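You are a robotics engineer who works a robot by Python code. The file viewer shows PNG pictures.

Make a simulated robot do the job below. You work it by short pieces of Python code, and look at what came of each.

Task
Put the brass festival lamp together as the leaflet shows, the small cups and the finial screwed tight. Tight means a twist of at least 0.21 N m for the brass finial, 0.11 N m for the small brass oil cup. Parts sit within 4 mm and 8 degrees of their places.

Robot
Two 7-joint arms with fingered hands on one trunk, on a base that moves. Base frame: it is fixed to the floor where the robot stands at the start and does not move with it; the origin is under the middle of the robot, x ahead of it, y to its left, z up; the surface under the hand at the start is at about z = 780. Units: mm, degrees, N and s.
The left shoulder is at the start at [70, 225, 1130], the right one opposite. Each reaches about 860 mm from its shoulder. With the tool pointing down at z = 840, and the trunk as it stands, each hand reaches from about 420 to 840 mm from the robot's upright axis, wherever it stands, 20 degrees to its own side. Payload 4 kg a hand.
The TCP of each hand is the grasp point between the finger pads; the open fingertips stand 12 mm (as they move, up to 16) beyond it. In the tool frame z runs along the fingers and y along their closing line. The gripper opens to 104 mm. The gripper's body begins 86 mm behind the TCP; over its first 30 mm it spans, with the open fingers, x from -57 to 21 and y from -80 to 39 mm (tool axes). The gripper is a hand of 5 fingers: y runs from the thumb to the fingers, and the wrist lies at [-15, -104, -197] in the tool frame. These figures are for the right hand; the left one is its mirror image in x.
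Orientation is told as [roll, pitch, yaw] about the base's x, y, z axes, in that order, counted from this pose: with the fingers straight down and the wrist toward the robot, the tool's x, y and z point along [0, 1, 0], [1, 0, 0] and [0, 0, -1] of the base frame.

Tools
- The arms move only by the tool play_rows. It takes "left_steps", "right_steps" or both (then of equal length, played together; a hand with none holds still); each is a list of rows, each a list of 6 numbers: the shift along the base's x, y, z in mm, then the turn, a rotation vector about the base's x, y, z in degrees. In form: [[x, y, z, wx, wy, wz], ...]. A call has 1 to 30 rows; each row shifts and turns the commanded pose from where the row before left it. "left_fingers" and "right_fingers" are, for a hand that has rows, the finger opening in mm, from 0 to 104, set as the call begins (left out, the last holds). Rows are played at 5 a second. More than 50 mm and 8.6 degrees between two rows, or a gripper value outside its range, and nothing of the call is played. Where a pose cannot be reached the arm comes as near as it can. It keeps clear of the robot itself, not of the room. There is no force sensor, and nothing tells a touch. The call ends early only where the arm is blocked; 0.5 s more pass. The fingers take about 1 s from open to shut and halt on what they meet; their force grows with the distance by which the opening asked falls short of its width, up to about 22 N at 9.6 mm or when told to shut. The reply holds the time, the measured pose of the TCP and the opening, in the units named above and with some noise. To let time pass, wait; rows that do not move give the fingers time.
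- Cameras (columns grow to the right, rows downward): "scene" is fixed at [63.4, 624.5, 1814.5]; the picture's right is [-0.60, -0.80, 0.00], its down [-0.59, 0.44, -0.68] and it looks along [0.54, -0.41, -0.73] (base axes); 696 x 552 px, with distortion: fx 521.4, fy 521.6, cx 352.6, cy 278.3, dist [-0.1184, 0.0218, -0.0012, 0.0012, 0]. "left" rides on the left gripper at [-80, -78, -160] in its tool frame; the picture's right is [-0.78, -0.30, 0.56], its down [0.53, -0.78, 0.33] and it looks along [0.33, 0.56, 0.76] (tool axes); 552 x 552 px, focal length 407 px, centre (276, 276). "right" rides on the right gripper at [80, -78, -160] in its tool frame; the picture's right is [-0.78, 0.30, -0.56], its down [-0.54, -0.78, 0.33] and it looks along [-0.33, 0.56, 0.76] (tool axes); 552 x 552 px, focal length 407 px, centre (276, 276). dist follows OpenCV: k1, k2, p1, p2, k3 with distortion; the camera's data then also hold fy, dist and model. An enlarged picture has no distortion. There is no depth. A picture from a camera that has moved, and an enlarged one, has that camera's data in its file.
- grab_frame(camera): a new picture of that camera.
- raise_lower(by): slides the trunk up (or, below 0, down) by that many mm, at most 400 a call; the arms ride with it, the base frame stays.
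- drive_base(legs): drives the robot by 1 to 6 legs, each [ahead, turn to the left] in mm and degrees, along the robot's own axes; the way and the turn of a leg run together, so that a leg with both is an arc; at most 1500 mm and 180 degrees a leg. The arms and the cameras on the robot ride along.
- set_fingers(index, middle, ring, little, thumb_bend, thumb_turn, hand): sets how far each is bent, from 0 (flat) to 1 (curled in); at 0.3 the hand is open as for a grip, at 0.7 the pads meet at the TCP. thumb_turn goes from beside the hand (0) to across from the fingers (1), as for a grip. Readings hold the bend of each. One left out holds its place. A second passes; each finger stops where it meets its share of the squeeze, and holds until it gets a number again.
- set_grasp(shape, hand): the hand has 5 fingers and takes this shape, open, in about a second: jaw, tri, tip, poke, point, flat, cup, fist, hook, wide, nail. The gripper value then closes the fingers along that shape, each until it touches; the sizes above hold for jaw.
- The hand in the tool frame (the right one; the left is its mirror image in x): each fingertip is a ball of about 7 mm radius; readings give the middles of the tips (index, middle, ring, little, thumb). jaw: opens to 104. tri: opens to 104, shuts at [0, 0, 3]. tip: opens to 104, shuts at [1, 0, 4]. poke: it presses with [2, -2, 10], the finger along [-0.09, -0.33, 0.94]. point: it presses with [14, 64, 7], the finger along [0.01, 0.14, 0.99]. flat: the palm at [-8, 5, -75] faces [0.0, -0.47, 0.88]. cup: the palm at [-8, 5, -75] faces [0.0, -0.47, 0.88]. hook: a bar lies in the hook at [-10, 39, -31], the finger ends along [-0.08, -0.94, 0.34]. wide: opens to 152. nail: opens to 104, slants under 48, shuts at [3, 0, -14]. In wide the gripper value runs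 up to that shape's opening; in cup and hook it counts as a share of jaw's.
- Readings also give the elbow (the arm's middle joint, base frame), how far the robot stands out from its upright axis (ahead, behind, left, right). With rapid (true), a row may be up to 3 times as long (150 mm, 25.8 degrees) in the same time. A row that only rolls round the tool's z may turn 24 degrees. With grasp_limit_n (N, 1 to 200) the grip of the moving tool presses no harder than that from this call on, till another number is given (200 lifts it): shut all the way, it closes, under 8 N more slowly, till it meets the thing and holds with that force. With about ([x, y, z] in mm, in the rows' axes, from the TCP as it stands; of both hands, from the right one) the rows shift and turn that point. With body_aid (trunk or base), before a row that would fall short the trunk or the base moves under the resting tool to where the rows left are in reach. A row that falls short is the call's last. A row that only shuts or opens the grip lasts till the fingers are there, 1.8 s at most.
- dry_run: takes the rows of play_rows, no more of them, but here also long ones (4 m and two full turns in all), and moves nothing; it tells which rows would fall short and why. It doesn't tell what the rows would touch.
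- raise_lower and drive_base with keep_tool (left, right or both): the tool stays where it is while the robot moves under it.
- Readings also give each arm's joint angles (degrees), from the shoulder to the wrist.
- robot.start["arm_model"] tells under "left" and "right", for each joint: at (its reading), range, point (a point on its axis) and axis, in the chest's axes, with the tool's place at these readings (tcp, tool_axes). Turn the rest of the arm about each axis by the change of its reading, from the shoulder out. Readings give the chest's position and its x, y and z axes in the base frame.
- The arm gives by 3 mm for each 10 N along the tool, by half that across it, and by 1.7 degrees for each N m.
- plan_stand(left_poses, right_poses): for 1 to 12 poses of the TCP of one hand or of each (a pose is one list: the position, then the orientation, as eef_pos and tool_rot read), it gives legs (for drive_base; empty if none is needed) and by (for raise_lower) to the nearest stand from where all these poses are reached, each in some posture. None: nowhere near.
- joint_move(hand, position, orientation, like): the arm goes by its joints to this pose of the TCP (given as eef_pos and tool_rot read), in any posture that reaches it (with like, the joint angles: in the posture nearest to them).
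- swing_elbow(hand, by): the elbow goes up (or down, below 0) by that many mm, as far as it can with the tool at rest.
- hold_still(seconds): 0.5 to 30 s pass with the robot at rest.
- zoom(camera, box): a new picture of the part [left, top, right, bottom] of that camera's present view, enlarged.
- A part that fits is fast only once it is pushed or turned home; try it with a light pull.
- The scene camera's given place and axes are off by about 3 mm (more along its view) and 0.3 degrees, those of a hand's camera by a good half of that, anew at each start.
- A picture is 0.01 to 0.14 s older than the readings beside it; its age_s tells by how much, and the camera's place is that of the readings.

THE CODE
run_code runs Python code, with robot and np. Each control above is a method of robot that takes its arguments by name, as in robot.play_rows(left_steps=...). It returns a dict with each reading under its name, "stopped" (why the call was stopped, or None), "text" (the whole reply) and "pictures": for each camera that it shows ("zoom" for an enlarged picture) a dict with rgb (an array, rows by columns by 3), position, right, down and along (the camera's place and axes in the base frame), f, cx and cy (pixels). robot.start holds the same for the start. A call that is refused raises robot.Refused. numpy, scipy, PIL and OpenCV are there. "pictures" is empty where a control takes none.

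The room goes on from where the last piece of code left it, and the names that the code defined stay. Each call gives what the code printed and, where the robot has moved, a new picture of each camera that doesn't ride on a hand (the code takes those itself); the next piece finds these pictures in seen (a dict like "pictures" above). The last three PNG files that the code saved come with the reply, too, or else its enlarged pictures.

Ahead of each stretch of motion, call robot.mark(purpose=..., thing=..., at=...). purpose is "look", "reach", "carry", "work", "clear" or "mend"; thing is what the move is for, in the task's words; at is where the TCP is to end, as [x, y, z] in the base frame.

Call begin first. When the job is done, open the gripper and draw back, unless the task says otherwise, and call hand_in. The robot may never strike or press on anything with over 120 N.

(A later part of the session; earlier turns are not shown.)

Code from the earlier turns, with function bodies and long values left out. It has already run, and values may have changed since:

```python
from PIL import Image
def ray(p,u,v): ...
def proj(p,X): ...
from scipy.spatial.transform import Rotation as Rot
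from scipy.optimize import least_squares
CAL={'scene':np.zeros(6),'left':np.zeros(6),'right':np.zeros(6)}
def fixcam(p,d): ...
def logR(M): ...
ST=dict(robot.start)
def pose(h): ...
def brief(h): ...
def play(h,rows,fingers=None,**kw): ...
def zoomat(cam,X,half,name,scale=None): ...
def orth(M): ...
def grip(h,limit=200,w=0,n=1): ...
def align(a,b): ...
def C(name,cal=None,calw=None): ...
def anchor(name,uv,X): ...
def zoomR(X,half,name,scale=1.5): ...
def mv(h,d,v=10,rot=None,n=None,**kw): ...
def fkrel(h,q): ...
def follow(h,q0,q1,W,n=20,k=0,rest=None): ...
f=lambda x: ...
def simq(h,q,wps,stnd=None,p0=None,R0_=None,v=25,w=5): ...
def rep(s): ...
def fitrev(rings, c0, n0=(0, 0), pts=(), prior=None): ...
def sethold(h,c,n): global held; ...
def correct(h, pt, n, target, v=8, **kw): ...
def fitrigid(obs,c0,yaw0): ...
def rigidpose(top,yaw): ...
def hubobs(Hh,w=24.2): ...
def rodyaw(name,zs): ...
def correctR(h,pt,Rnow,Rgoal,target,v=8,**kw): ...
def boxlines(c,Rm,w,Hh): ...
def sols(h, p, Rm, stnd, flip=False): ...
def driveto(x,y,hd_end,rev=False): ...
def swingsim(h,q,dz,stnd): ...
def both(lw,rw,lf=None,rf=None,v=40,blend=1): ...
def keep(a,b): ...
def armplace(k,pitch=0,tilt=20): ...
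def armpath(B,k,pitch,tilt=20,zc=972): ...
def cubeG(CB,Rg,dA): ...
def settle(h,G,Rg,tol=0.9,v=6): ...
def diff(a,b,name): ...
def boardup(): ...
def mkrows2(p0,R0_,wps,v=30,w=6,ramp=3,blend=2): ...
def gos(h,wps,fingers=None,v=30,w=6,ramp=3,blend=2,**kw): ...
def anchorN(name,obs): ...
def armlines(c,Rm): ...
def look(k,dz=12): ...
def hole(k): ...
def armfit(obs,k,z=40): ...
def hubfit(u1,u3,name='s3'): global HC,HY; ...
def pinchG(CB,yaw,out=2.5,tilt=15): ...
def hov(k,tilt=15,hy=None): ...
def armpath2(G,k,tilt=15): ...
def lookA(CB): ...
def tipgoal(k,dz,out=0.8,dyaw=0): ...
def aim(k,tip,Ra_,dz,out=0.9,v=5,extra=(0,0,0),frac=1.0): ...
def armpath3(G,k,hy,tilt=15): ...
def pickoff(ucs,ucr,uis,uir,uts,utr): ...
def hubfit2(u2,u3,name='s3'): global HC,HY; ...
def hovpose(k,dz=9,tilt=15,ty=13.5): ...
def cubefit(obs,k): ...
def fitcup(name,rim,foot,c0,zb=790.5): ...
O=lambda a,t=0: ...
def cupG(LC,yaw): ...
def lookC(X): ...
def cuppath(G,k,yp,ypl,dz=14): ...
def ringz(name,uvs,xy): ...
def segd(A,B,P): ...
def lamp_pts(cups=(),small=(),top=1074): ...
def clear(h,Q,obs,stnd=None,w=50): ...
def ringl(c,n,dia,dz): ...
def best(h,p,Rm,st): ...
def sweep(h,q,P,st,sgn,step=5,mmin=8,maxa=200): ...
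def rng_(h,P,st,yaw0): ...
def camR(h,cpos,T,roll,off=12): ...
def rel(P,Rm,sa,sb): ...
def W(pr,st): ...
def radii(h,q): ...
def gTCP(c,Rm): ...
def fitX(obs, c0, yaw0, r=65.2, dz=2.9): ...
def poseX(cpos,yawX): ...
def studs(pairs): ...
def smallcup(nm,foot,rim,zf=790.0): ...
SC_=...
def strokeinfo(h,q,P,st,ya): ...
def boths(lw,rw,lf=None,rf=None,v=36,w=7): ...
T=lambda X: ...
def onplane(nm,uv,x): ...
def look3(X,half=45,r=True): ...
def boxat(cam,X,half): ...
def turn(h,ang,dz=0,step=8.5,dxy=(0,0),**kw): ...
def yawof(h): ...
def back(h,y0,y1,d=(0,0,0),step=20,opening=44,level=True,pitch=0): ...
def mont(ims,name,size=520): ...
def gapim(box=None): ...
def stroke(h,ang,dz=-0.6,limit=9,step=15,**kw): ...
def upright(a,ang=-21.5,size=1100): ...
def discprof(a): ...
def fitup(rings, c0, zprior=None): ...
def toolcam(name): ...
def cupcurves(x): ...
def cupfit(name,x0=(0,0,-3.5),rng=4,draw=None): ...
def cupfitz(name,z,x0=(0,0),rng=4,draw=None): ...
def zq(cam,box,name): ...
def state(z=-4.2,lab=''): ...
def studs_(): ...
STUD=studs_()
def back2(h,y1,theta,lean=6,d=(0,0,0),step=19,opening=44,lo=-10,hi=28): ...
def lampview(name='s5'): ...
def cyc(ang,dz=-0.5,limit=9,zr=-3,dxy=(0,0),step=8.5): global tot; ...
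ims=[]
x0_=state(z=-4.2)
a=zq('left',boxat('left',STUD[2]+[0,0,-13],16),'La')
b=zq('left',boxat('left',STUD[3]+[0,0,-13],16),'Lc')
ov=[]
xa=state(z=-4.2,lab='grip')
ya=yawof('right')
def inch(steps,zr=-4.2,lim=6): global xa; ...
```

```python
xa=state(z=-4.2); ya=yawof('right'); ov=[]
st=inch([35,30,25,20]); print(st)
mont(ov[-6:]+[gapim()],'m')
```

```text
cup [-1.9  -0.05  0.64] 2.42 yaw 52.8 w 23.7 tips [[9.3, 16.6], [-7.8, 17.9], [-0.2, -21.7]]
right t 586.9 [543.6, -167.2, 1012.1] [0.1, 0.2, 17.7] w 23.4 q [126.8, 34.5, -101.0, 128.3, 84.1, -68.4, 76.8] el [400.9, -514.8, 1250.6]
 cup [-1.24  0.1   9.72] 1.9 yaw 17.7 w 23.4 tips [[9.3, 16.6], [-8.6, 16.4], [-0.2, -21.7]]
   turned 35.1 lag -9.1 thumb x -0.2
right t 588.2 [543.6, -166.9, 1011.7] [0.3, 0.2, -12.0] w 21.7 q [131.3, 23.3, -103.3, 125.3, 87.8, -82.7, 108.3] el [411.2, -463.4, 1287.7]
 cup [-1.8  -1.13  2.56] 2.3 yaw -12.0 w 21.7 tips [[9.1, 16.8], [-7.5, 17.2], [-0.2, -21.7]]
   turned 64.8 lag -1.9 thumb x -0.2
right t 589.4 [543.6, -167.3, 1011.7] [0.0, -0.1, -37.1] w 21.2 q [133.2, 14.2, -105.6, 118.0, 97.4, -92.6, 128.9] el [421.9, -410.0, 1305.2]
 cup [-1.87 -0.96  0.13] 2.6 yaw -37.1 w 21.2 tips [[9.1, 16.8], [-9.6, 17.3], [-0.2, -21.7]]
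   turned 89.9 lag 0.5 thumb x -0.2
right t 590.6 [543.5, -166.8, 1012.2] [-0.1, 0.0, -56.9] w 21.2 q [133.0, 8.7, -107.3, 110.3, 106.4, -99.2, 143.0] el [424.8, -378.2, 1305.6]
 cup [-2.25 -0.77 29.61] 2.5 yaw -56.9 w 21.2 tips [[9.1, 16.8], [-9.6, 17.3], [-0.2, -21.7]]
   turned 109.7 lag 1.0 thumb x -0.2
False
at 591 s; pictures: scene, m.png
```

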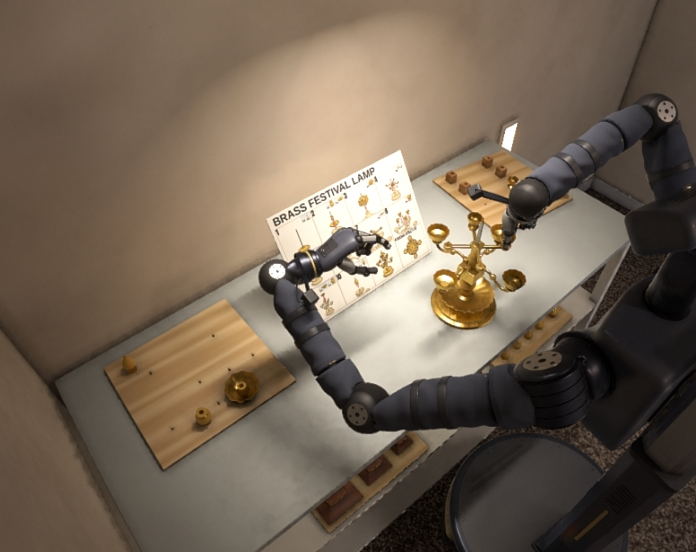

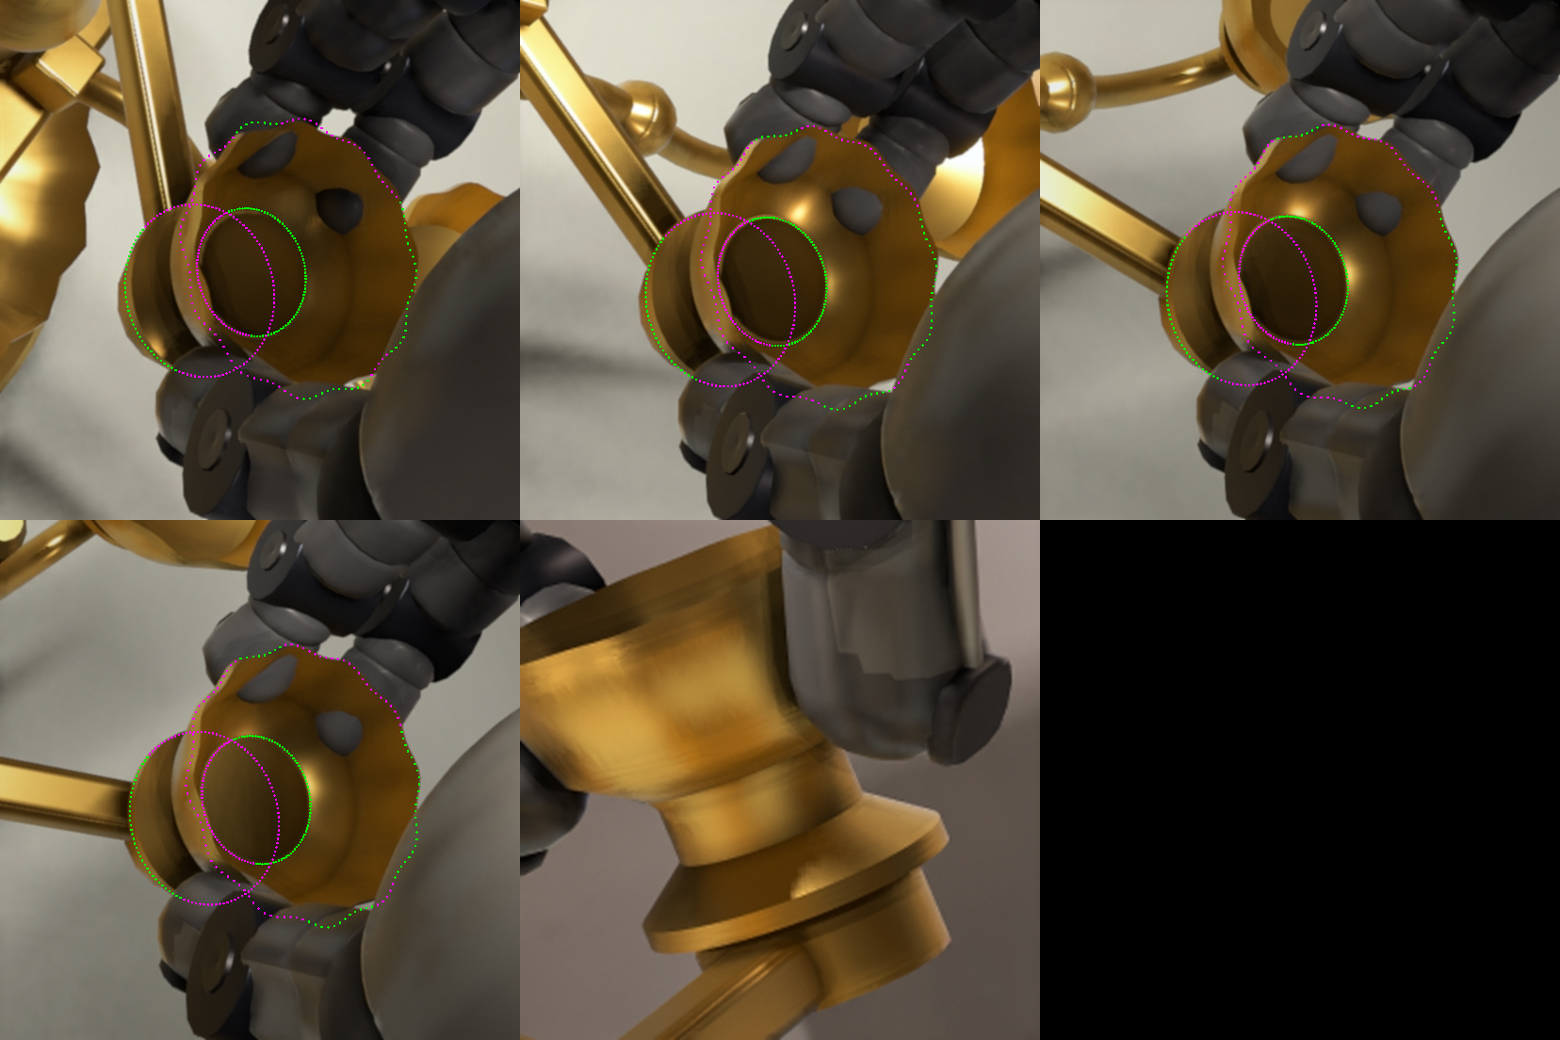

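```python
ov=[]
st=inch([16,13]); print(st)
mont(ov[-6:]+[gapim()],'m')
```

```text
right t 591.7 [543.1, -166.4, 1011.8] [0.0, 0.3, -72.8] w 21.9 q [133.0, 5.1, -110.0, 104.1, 114.4, -102.2, 153.6] el [429.9, -357.2, 1306.9]
 cup [-3.27 -1.04 25.35] 1.98 yaw -72.8 w 21.9 tips [[9.4, 15.6], [-9.6, 17.3], [-2.8, -20.9]]
   turned 125.6 lag 5.3 thumb x -2.8
right t 592.8 [542.9, -166.5, 1012.3] [0.0, 0.1, -85.9] w 21.2 q [135.5, 1.7, -114.9, 98.8, 123.1, -102.2, 160.2] el [425.9, -339.8, 1314.0]
 cup [-3.88 -1.07 20.76] 1.94 yaw -85.9 w 21.2 tips [[7.8, 15.4], [-7.8, 17.2], [-3.0, -21.5]]
   turned 138.7 lag 9.9 thumb x -3.0
True
at 593 s; pictures: scene, m.png
```

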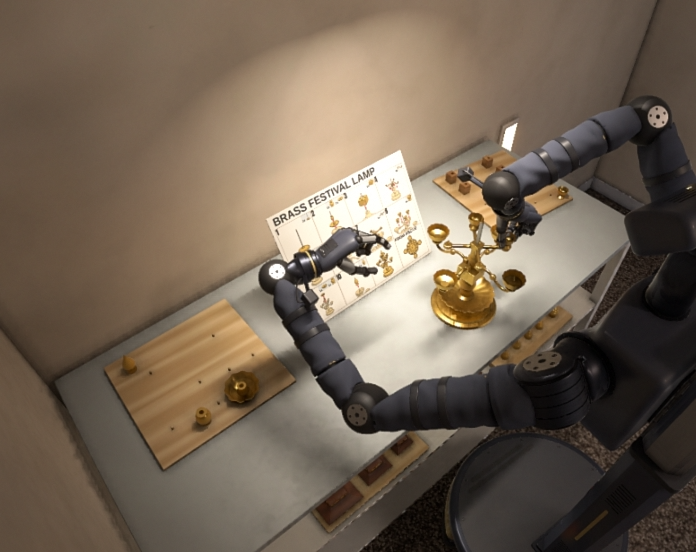

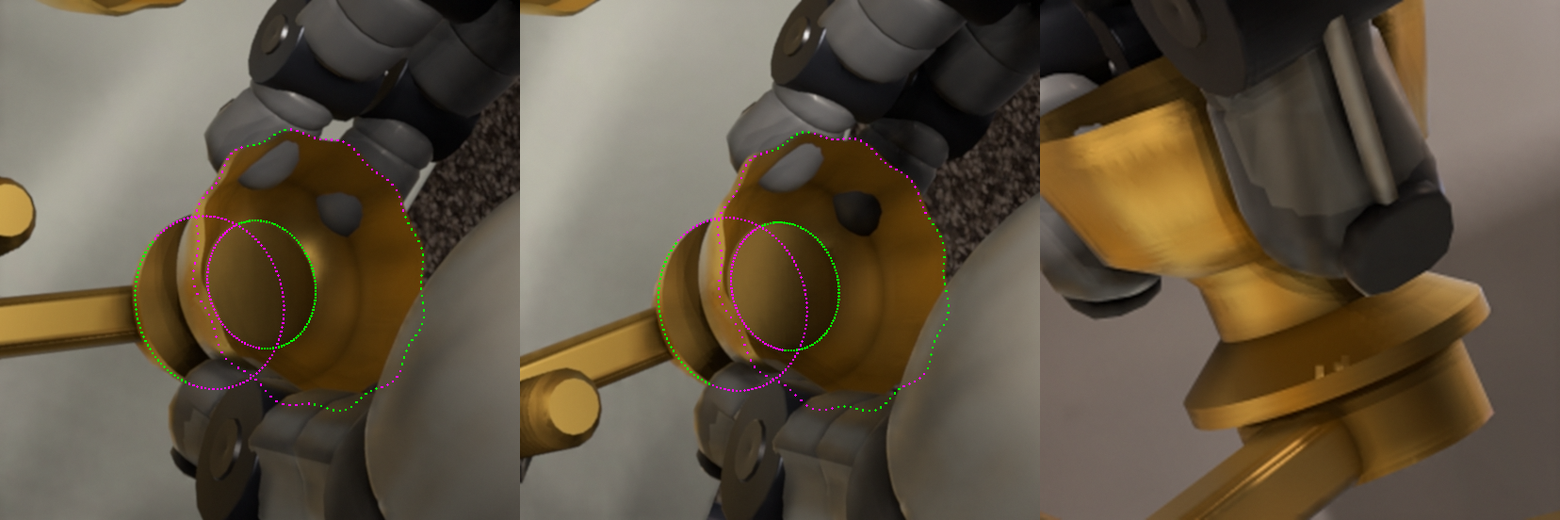

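```python
ov=[]
st=inch([9]); print(st)
ys=[robot.grab_frame(camera='right').get('right_tool_rot') for _ in range(1)]; print(ys)
lampview()
mont(ov[-6:]+[gapim()],'m')
```

```text
right t 593.9 [544.1, -166.1, 1012.2] [-0.1, -0.2, -95.0] w 20.8 q [137.5, -1.1, -119.4, 95.3, 129.9, -101.4, 163.9] el [417.0, -323.6, 1320.2]
 cup [-4.4  -1.09 20.09] 1.77 yaw -95.0 w 20.8 tips [[9.2, 14.0], [-7.8, 17.2], [-0.4, -21.4]]
   turned 147.8 lag 10.6 thumb x -0.4
True
[None]
at 594 s; pictures: scene, s5.png, m.png
```

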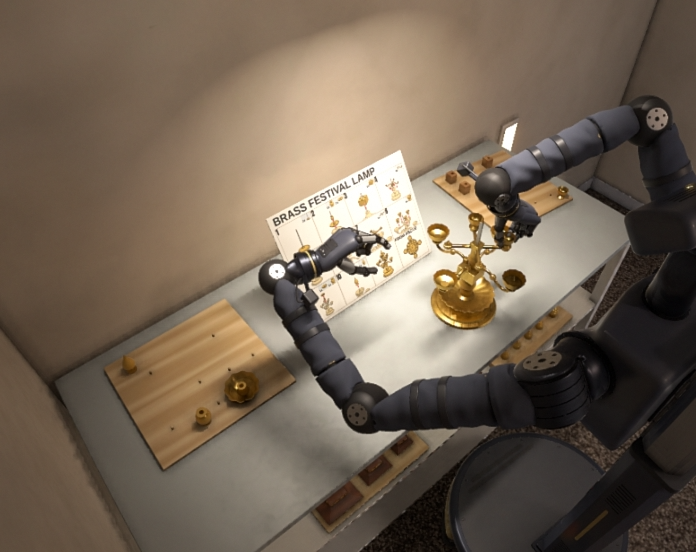

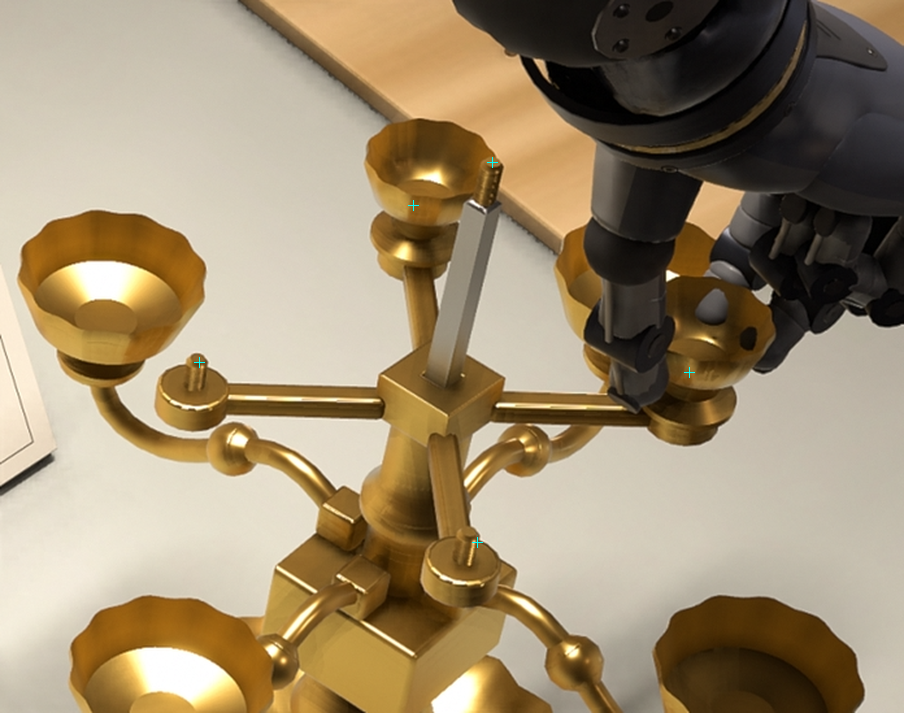

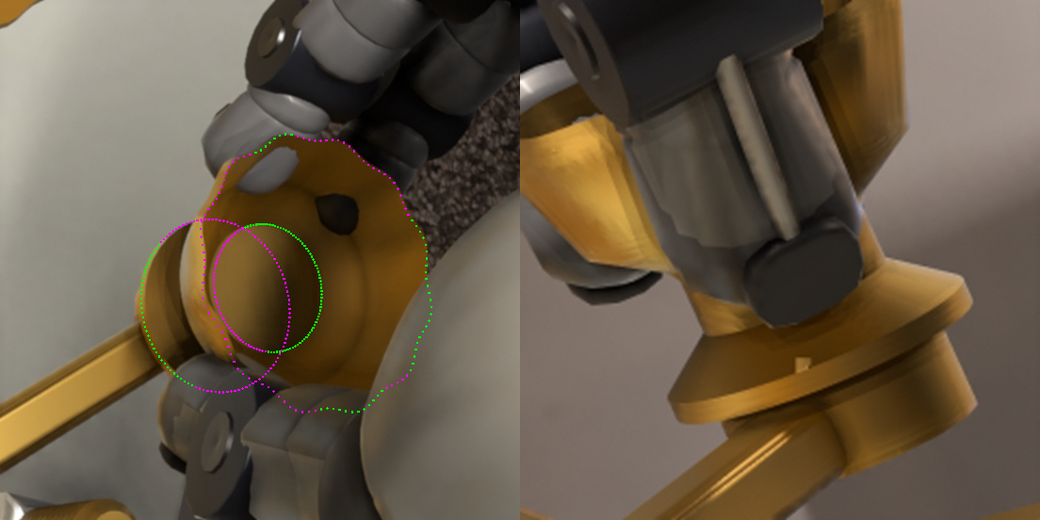

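```python
play('right',[[0]*6],fingers=50); ov=[]
x_=state(z=-4.2); Pn,Rn=pose('right'); print(Rn@np.r_[x_[:2],0]); lampview(); mont(ov+[gapim()],'m')
```

```text
cup [-3.64 -2.94 25.32] 2.0 yaw -95.3 w 49.9 tips [[8.0, 32.1], [-9.1, 31.9], [-0.3, -32.2]]
[-3.35  3.26 -0.01]
at 596 s; pictures: scene, s5.png, m.png
```

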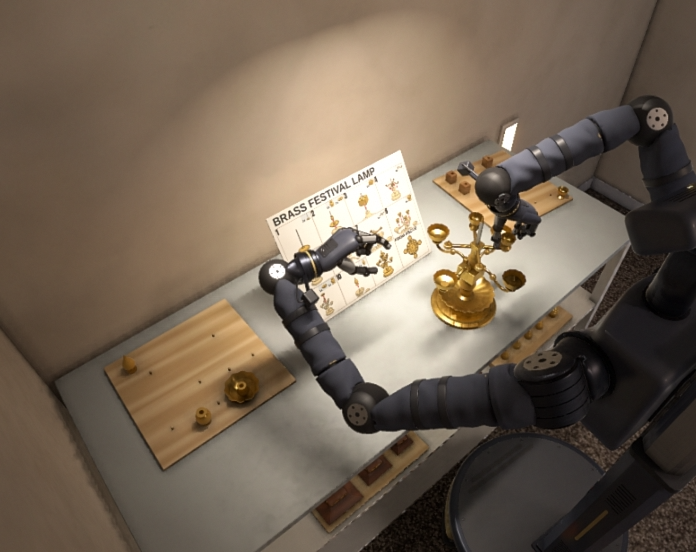

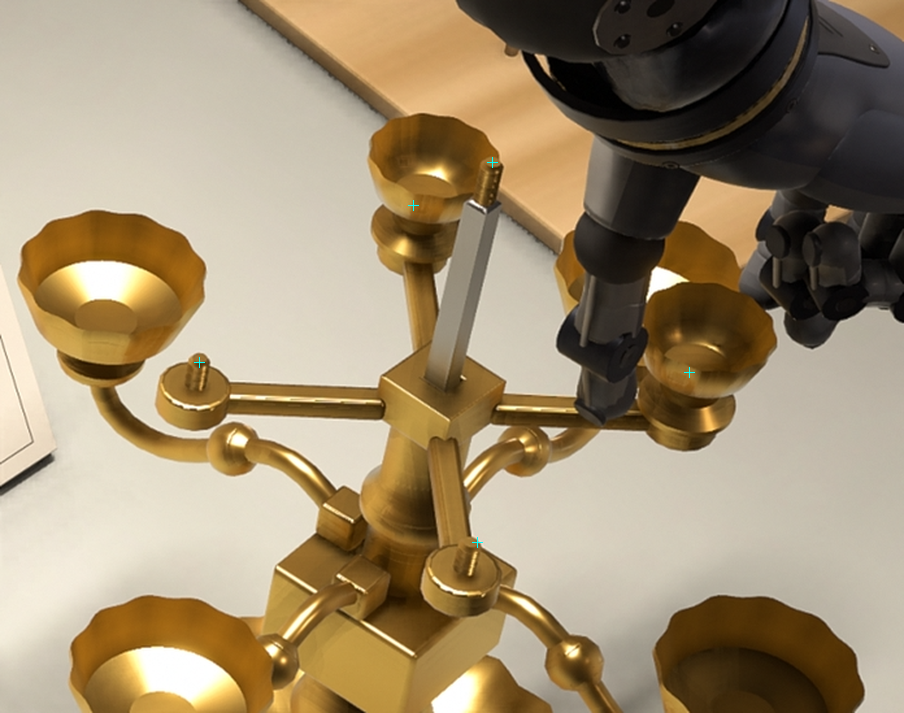

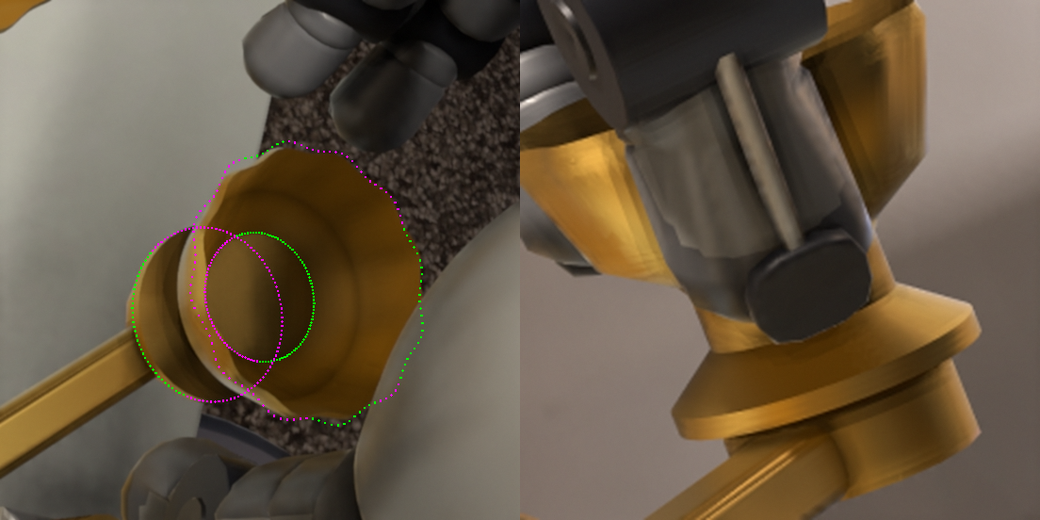

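```python
def back3(h,y1,d=(0,0,0),step=19):
    P,Rm=pose(h); y0=yawof(h); n=int(np.ceil(abs(y1-y0)/step))+1; wts=np.ones(n); wts[0]=wts[-1]=0.5; wts/=wts.sum(); wd=np.zeros(n); wd[:2]=0.5
    rows=[[float(x) for x in np.r_[np.array(d)*wd[i],0,0,(y1-y0)*wts[i]]] for i in range(n)]
    dd=robot.dry_run(**{h+'_steps':rows})['text'].split('\n')[0]
    if 'every row' not in dd: print('NOT MOVED',dd); return None
    r=play(h,rows,rapid=True); brief(h); return r
ov=[]
back3('right',25,d=(-2,2,0.3)); x_=state(z=-4.2,lab='open')
if np.hypot(*x_[:2])<3:
    grip('right',14); xa=state(z=-4.2,lab='grip'); ya=yawof('right')
mont(ov+[gapim()],'m')
```

```text
right t 597.7 [540.7, -163.9, 1014.2] [-0.2, 0.0, 25.3] w 49.9 q [131.2, 35.3, -106.4, 128.3, 87.0, -59.7, 68.4] el [387.0, -519.4, 1265.0]
open cup [ 0.35 -1.34 20.62] 2.71 yaw 25.3 w 49.9 tips [[8.0, 32.1], [-9.1, 31.9], [-0.3, -32.2]]
right t 599.2 [540.8, -163.7, 1013.9] [0.0, 0.1, 25.2] w 24.1 q [131.2, 35.2, -106.4, 128.2, 87.0, -59.8, 68.7] el [387.0, -519.4, 1265.0]
[[9.0, 17.7, 3.5], [-9.8, 17.6, 3.8], [-25.2, -6.8, -57.1], [-36.2, -8.3, -62.6], [-0.1, -20.5, 3.0]] [0.62, 0.62, 0.96, 0.97, 0.6, 1.0]
grip cup [-0.55 -0.53 21.95] 2.35 yaw 25.2 w 24.1 tips [[9.0, 17.7], [-9.8, 17.6], [-0.1, -20.5]]
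at 599 s; pictures: scene, m.png
```

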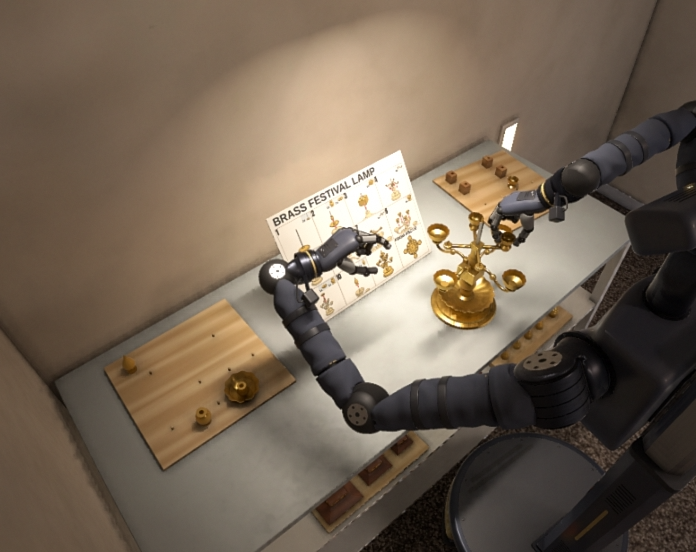

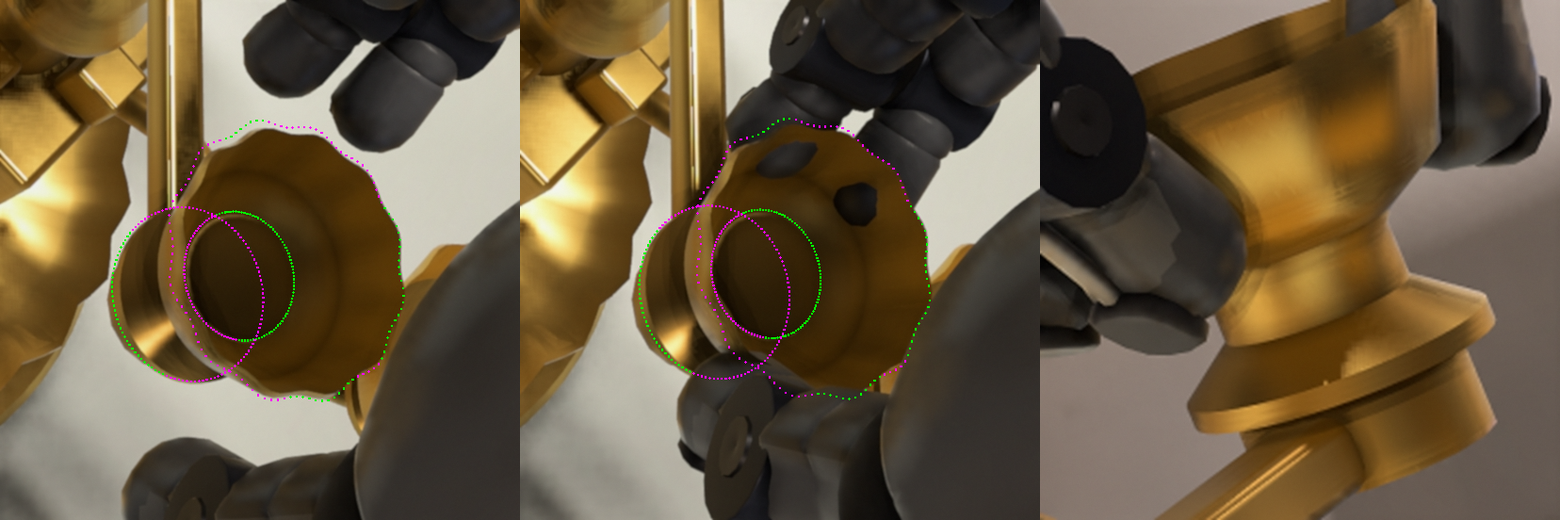

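```python
ov=[]; ims=[]
def inch2(a,zr=-4.2,dxy=(0,0)):
    turn('right',-a,dz=0,dxy=dxy); x=state(z=zr); lag=(xa[2]-x[2]+8)%30-8; ims.append(gapim())
    print('   turned',round(ya-yawof('right'),1),'lag',round(lag,1),'thumb x',ST['right_fingertips'][4][0]); return lag
l1=inch2(10)
if l1<9: l2=inch2(10)
mont(ov+ims,'m')
```

```text
right t 600.3 [540.5, -163.4, 1013.9] [0.2, 0.1, 15.5] w 21.8 q [132.8, 32.2, -106.8, 128.6, 85.8, -64.5, 80.6] el [388.5, -504.8, 1279.4]
 cup [-1.31  0.13 10.64] 2.1 yaw 15.5 w 21.8 tips [[9.9, 16.3], [-9.8, 17.6], [-3.0, -19.5]]
   turned 9.7 lag 11.3 thumb x -3.0
at 600 s; pictures: scene, m.png
```

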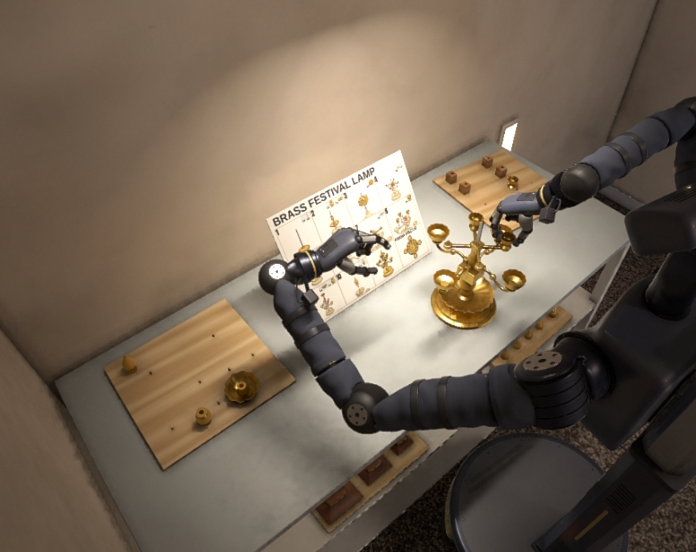

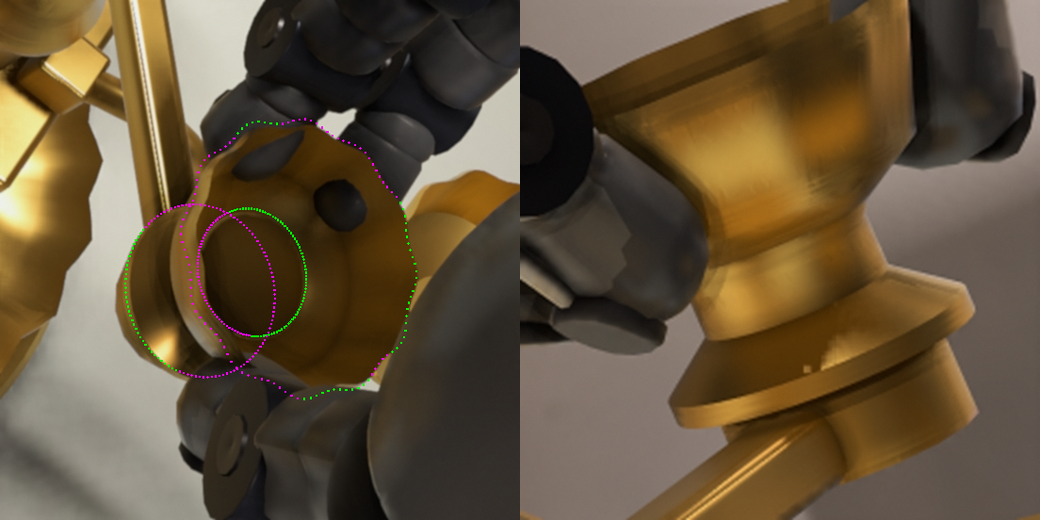

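```python
def meanpose(h='right',n=30):
    Ms=[];Ps=[]
    for _ in range(n):
        p=robot.grab_frame(camera=h)['pictures'][h]; Ms.append(np.c_[p['right'],p['down'],p['along']]); Ps.append(p['position'])
    U,_,Vt=np.linalg.svd(np.mean(Ms,0)); M=U@Vt
    sd=np.std([np.degrees(logR(np.array(m)@M.T)) for m in Ms],0)
    return np.mean(Ps,0),M,sd
m0=meanpose(); print(m0[2])
ov=[]; ims=[]
l2=inch2(8)
m1=meanpose(); print('real turn',np.degrees(logR(m1[1]@m0[1].T)))
lampview(); mont(ov+ims,'m')
```

```text
[0. 0. 0.]
right t 601.1 [541.6, -163.9, 1012.9] [0.0, 0.2, 7.4] w 22.1 q [134.0, 29.1, -107.1, 128.2, 85.9, -68.6, 89.7] el [395.6, -491.9, 1290.2]
 cup [-1.36 -0.18  6.88] 2.25 yaw 7.4 w 22.1 tips [[9.9, 16.3], [-9.5, 16.8], [-2.7, -20.8]]
   turned 17.8 lag 15.1 thumb x -2.7
real turn [-0.09 -0.08 -8.02]
at 601 s; pictures: scene, s5.png, m.png
```

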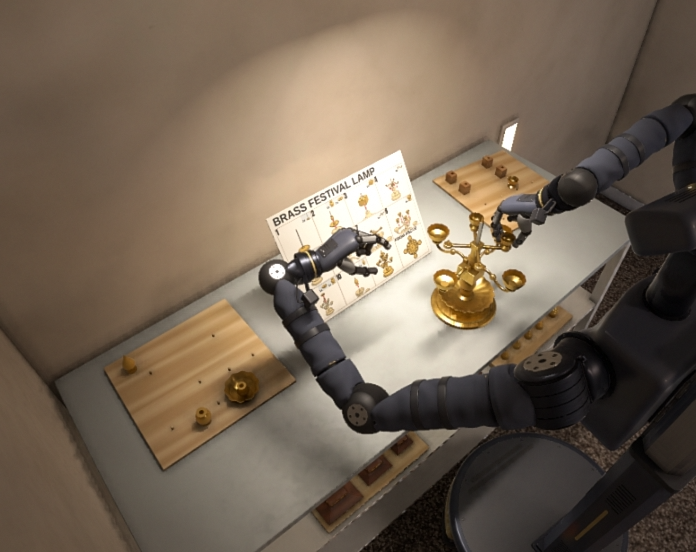

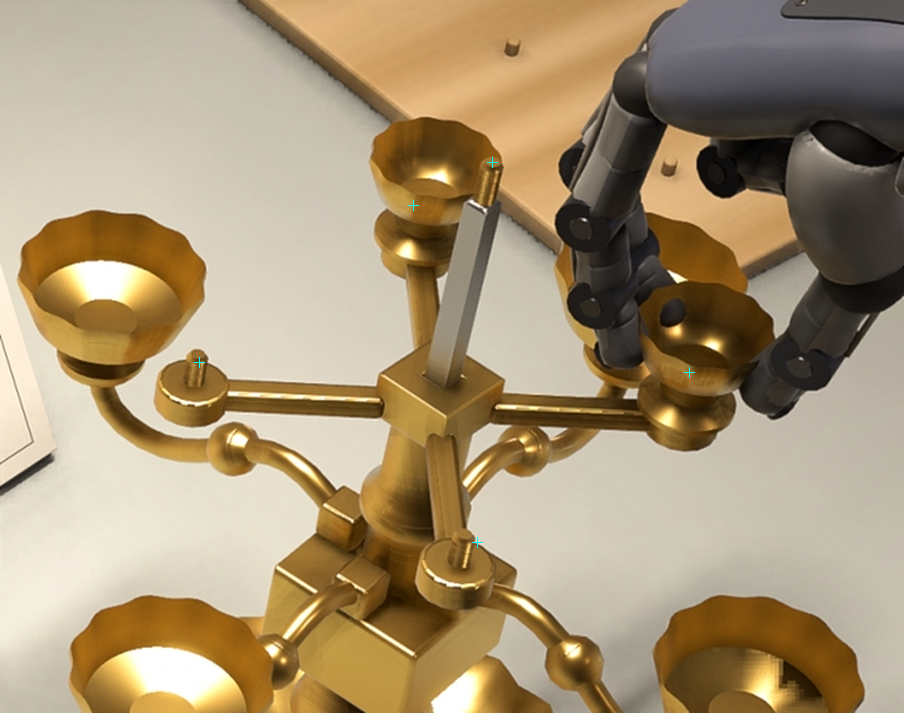

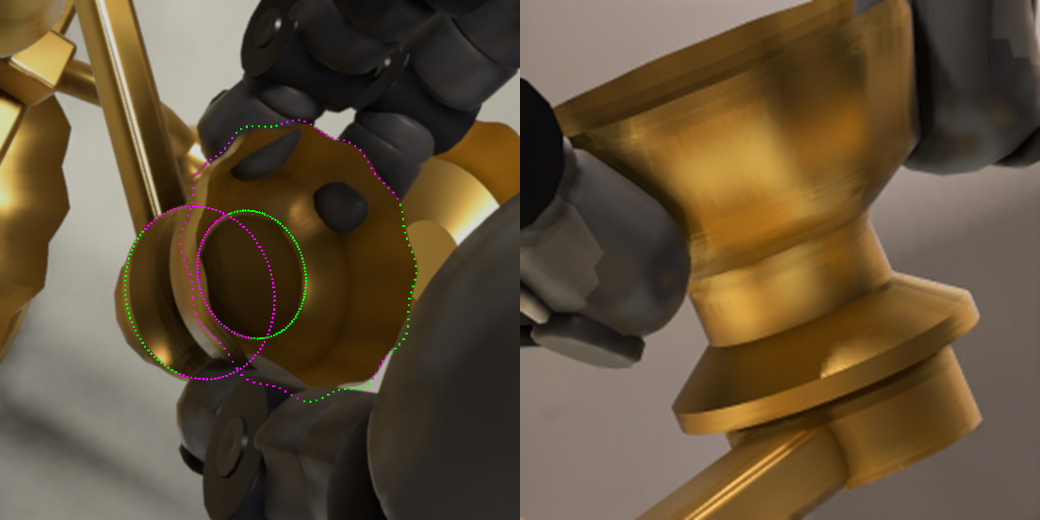

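```python
ov=[]; ims=[]
l2=inch2(8,dxy=(0.8,-0.6))
lampview(); mont(ov+ims,'m')
```

```text
right t 601.9 [541.6, -163.9, 1012.3] [0.1, 0.2, -0.2] w 20.7 q [135.7, 26.0, -108.1, 127.5, 87.4, -71.6, 97.8] el [390.8, -472.4, 1299.9]
 cup [-0.7  -0.25 22.82] 2.33 yaw -0.2 w 20.7 tips [[9.9, 16.3], [-9.5, 16.8], [-2.2, -20.7]]
   turned 25.4 lag -0.9 thumb x -2.2
at 602 s; pictures: scene, s5.png, m.png
```

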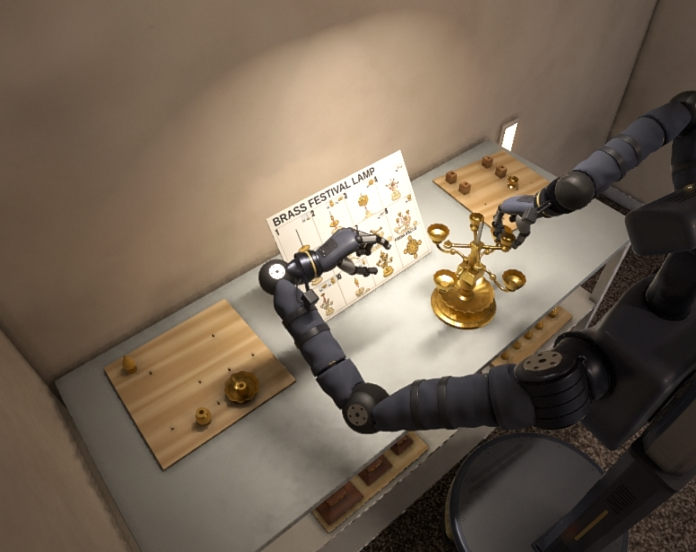

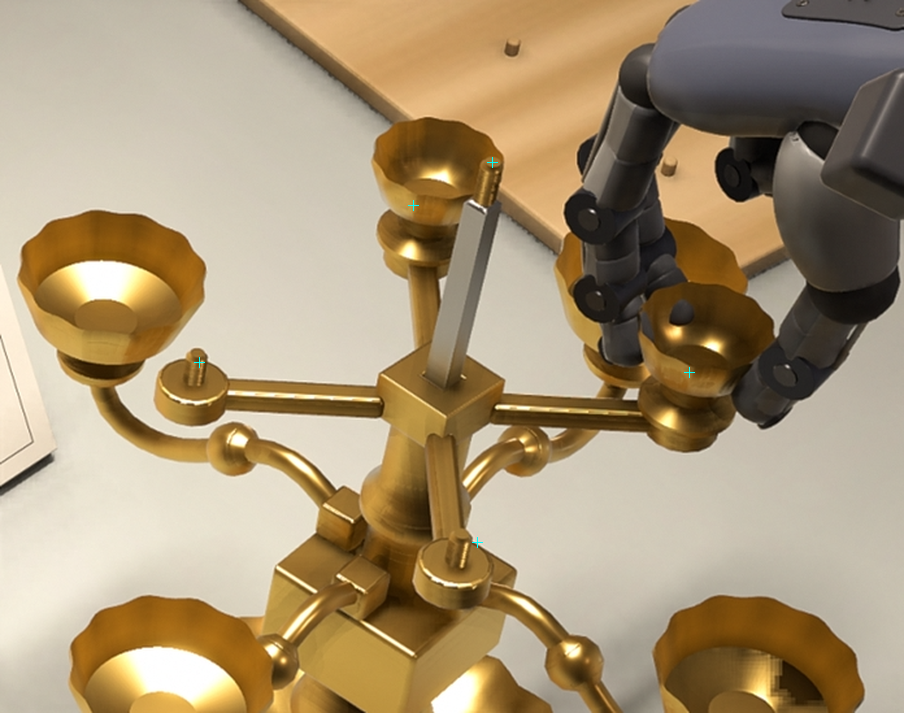

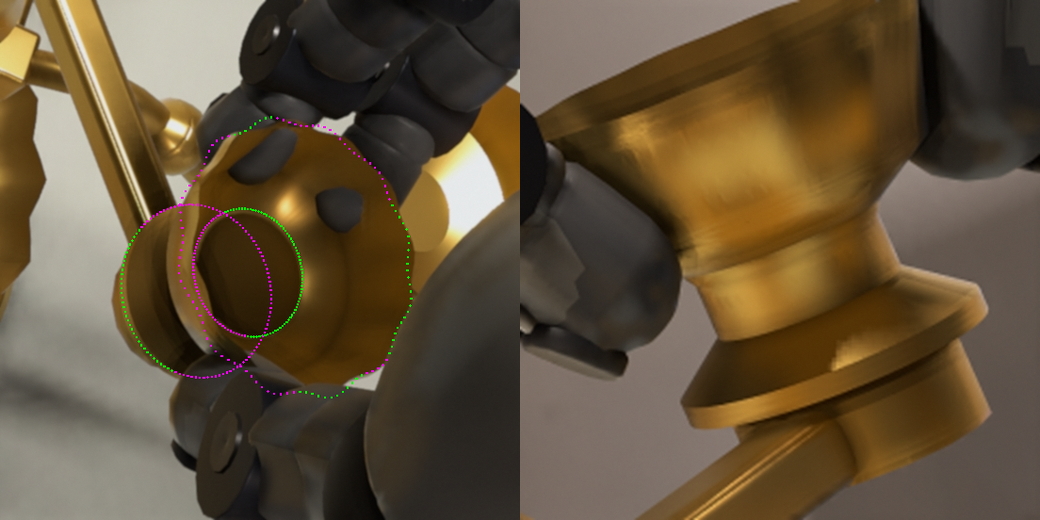

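```python
fa=robot.grab_frame(camera='right')['pictures']['right']; Image.fromarray(fa['rgb']).resize((828,828),Image.LANCZOS).save('fa.png')
za=robot.zoom(camera='right',box=[0,0,552,552])['pictures']['zoom']; print(za['rgb'].shape)
sa=robot.zoom(camera='scene',box=[480,130,640,257])['pictures']['zoom']; Image.fromarray(sa['rgb']).save('sa.png')
la=robot.grab_frame(camera='left')['pictures']['left']; Image.fromarray(la['rgb']).save('la.png')
```

```text
(552, 552, 3)
at 602 s; pictures: fa.png, sa.png, la.png
```

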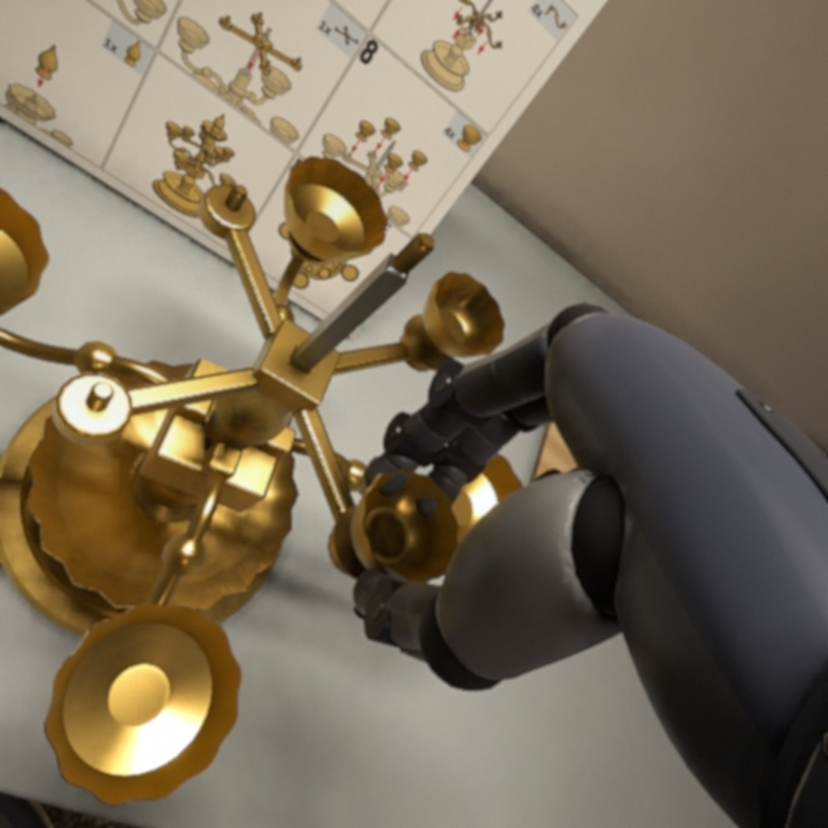

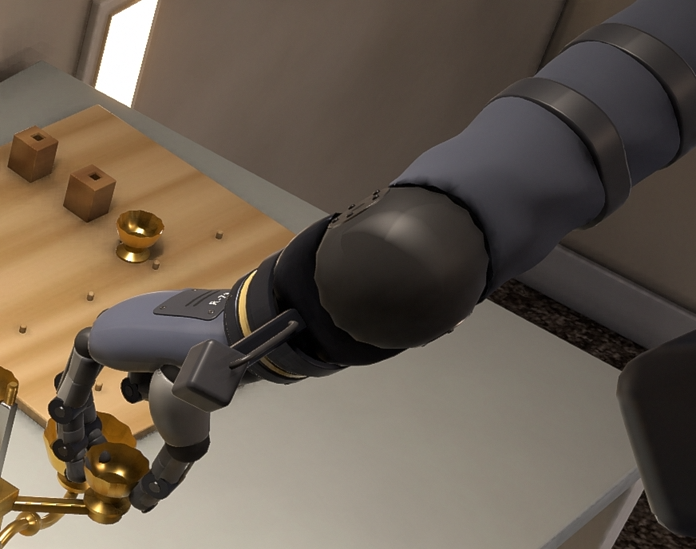

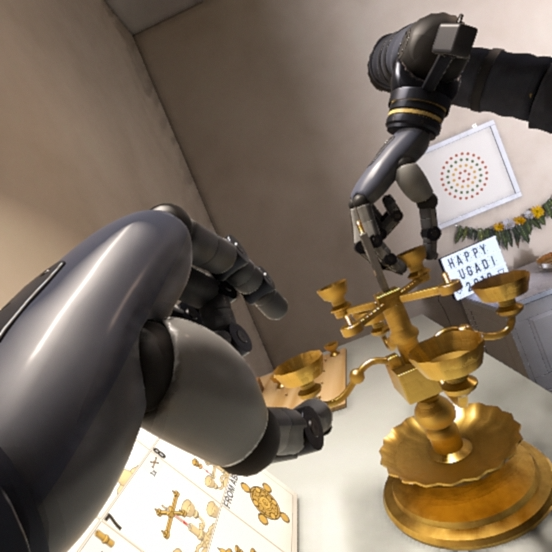

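```python
import cv2
robot.mark(purpose='clear',thing='small brass oil cup',at=[float(x) for x in pose('right')[0]+[0,0,32]])
Pa=pose('right')
play('right',[[0]*6],fingers=50); brief('right')
fb=robot.grab_frame(camera='right')['pictures']['right']
def spring(fa,fb,P,depthf,cam='right'):
    A=cv2.cvtColor(fa['rgb'],cv2.COLOR_RGB2GRAY); B=cv2.cvtColor(fb['rgb'],cv2.COLOR_RGB2GRAY); c=fixcam(fa,CAL[cam])
    p0=cv2.goodFeaturesToTrack(A,400,0.01,6); p1,st_,er=cv2.calcOpticalFlowPyrLK(A,B,p0,None,winSize=(17,17),maxLevel=2,criteria=(3,50,1e-4))
    X=[];U=[]
    for a,b,s_ in zip(p0[:,0],p1[:,0],st_[:,0]):
        x=depthf(c,a) if s_ else None
        if x is not None: X.append(x); U.append(b-a)
    X=np.array(X);U=np.array(U); u0=proj(c,X)
    def f(y):
        Xn=(X-P-y[:3])@Rot.from_rotvec(y[3:],degrees=True).as_matrix()+P
        return (proj(c,Xn)-u0-U).ravel()
    s=least_squares(f,np.zeros(6),loss='soft_l1',f_scale=0.1); cov=np.linalg.inv(s.jac.T@s.jac)*np.median(np.abs(s.fun))**2*2.2
    print(len(X),'shift',s.x[:3].round(2),'turn',s.x[3:].round(3),'sd',np.sqrt(np.diag(cov)).round(3),'res',np.median(np.abs(s.fun)).round(3)); return s.x
la_,lb_,lc_=np.array([745,242,781.]),np.array([770,-176,781.]),np.array([895,30,1040.]); ln=np.cross(lb_-la_,lc_-la_)
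def df(c,a):
    u,v=a*1.5; o,d=ray(c,a[0],a[1]); pz=lambda z:o+d*(z-o[2])/d[2]
    if v<110+0.58*u-15 and u+0.8*v<600 and not(190<u<400 and v>150): return o+d*((la_-o)@ln)/(d@ln)
    if np.hypot(u-143,v-700)<105: return pz(960)
    if u<50 and 180<v<320: return pz(965)
    if 140<u<290 and 430<v<510: return pz(915)
    if u<130 and 450<v<620: return pz(825)
    if v>790 and u<90: return pz(780)
spring(fa,fb,Pa[0],df)
ov=[]; x_=state(z=-4.2); mont(ov+[gapim()],'m')
```

```text
right t 603.5 [542.0, -164.8, 1011.4] [0.0, 0.2, -0.8] w 49.1 q [135.8, 25.8, -108.2, 127.1, 87.6, -71.9, 98.0] el [390.6, -473.0, 1297.3]
163 shift [ 1.61 -0.75  0.81] turn [-0.07 -0.02 -0.58] sd [0.02 0.03 0.08 0.01 0.01 0.01] res 0.045
 cup [ 0.51 -2.7  29.12] 3.09 yaw -0.8 w 49.1 tips [[9.2, 31.4], [-8.9, 31.3], [0.1, -32.8]]
at 604 s; pictures: scene, m.png
```

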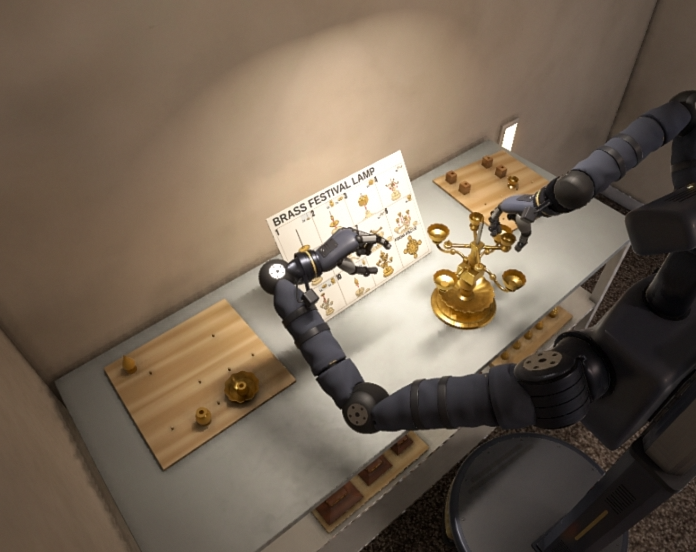

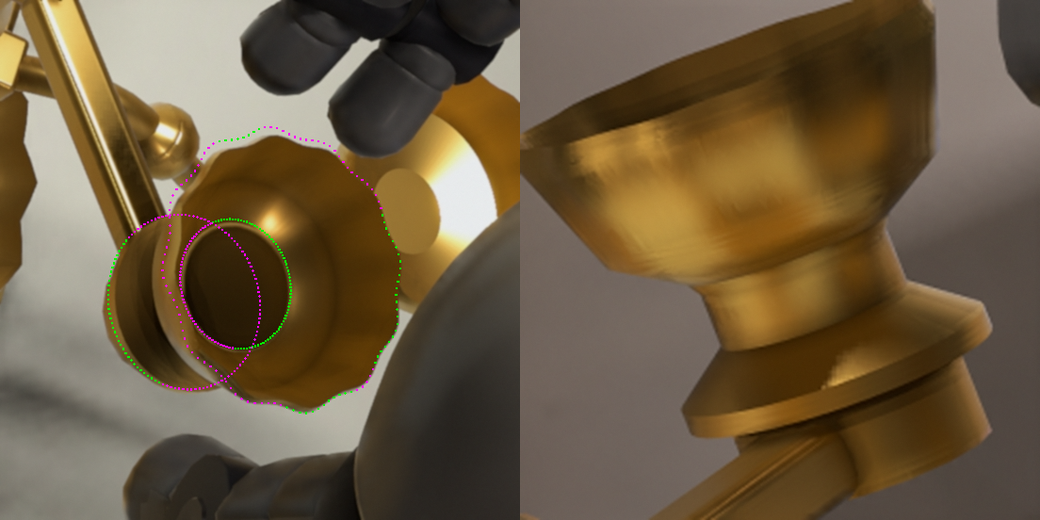

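```python
Pn,Rn=pose('right'); G=SC_+np.array([0.3,0,-3.8])
w=[(Pn+[-1,0,34],O(0)),([640,-300,1040],O(0)),(G+[-20,35,95],O(0)),(G+[0,0,32],O(0))]
print(rep(simq('right',ST['right_joint angles'],w)))
robot.mark(purpose='reach',thing='small brass oil cup',at=[float(x) for x in G])
r=gos('right',w,fingers=52,v=32)
zoomat('right',SC_,55,'Rb',1.5)
zq('right',boxat('right',SC_,36),'Rq'); Pn,Rn=pose('right')
x,q_,I=cupfitz('Rq',Pn[2]-SC_[2]+1.5,x0=(0,0),rng=5); print(x,q_); Image.fromarray(I).save('ov.png')
print('cup world',Pn+Rn@np.array([x[0],x[1],Pn[2]-SC_[2]+1.5]))
lampview()
```

```text
q [  93.   42. -110.   43.  109.  -43.   -7.] margins [32. 49. 28. 17. 55. 42. 74.] err 0 minJ6 43 el_end [ 428. -557. 1093.] ymax -477 zmin 1093
right t 608.6 [834.8, -588.3, 845.0] [0.1, 0.0, 0.2] w 50.9 q [92.2, 42.4, -107.3, 42.7, 107.2, -43.7, -7.2] el [427.4, -557.4, 1090.9]
[ 1.53 -1.03 20.  ] 2.87
cup world [ 833.76 -586.72  815.75]
at 609 s; pictures: scene, Rb.png, ov.png, s5.png
```

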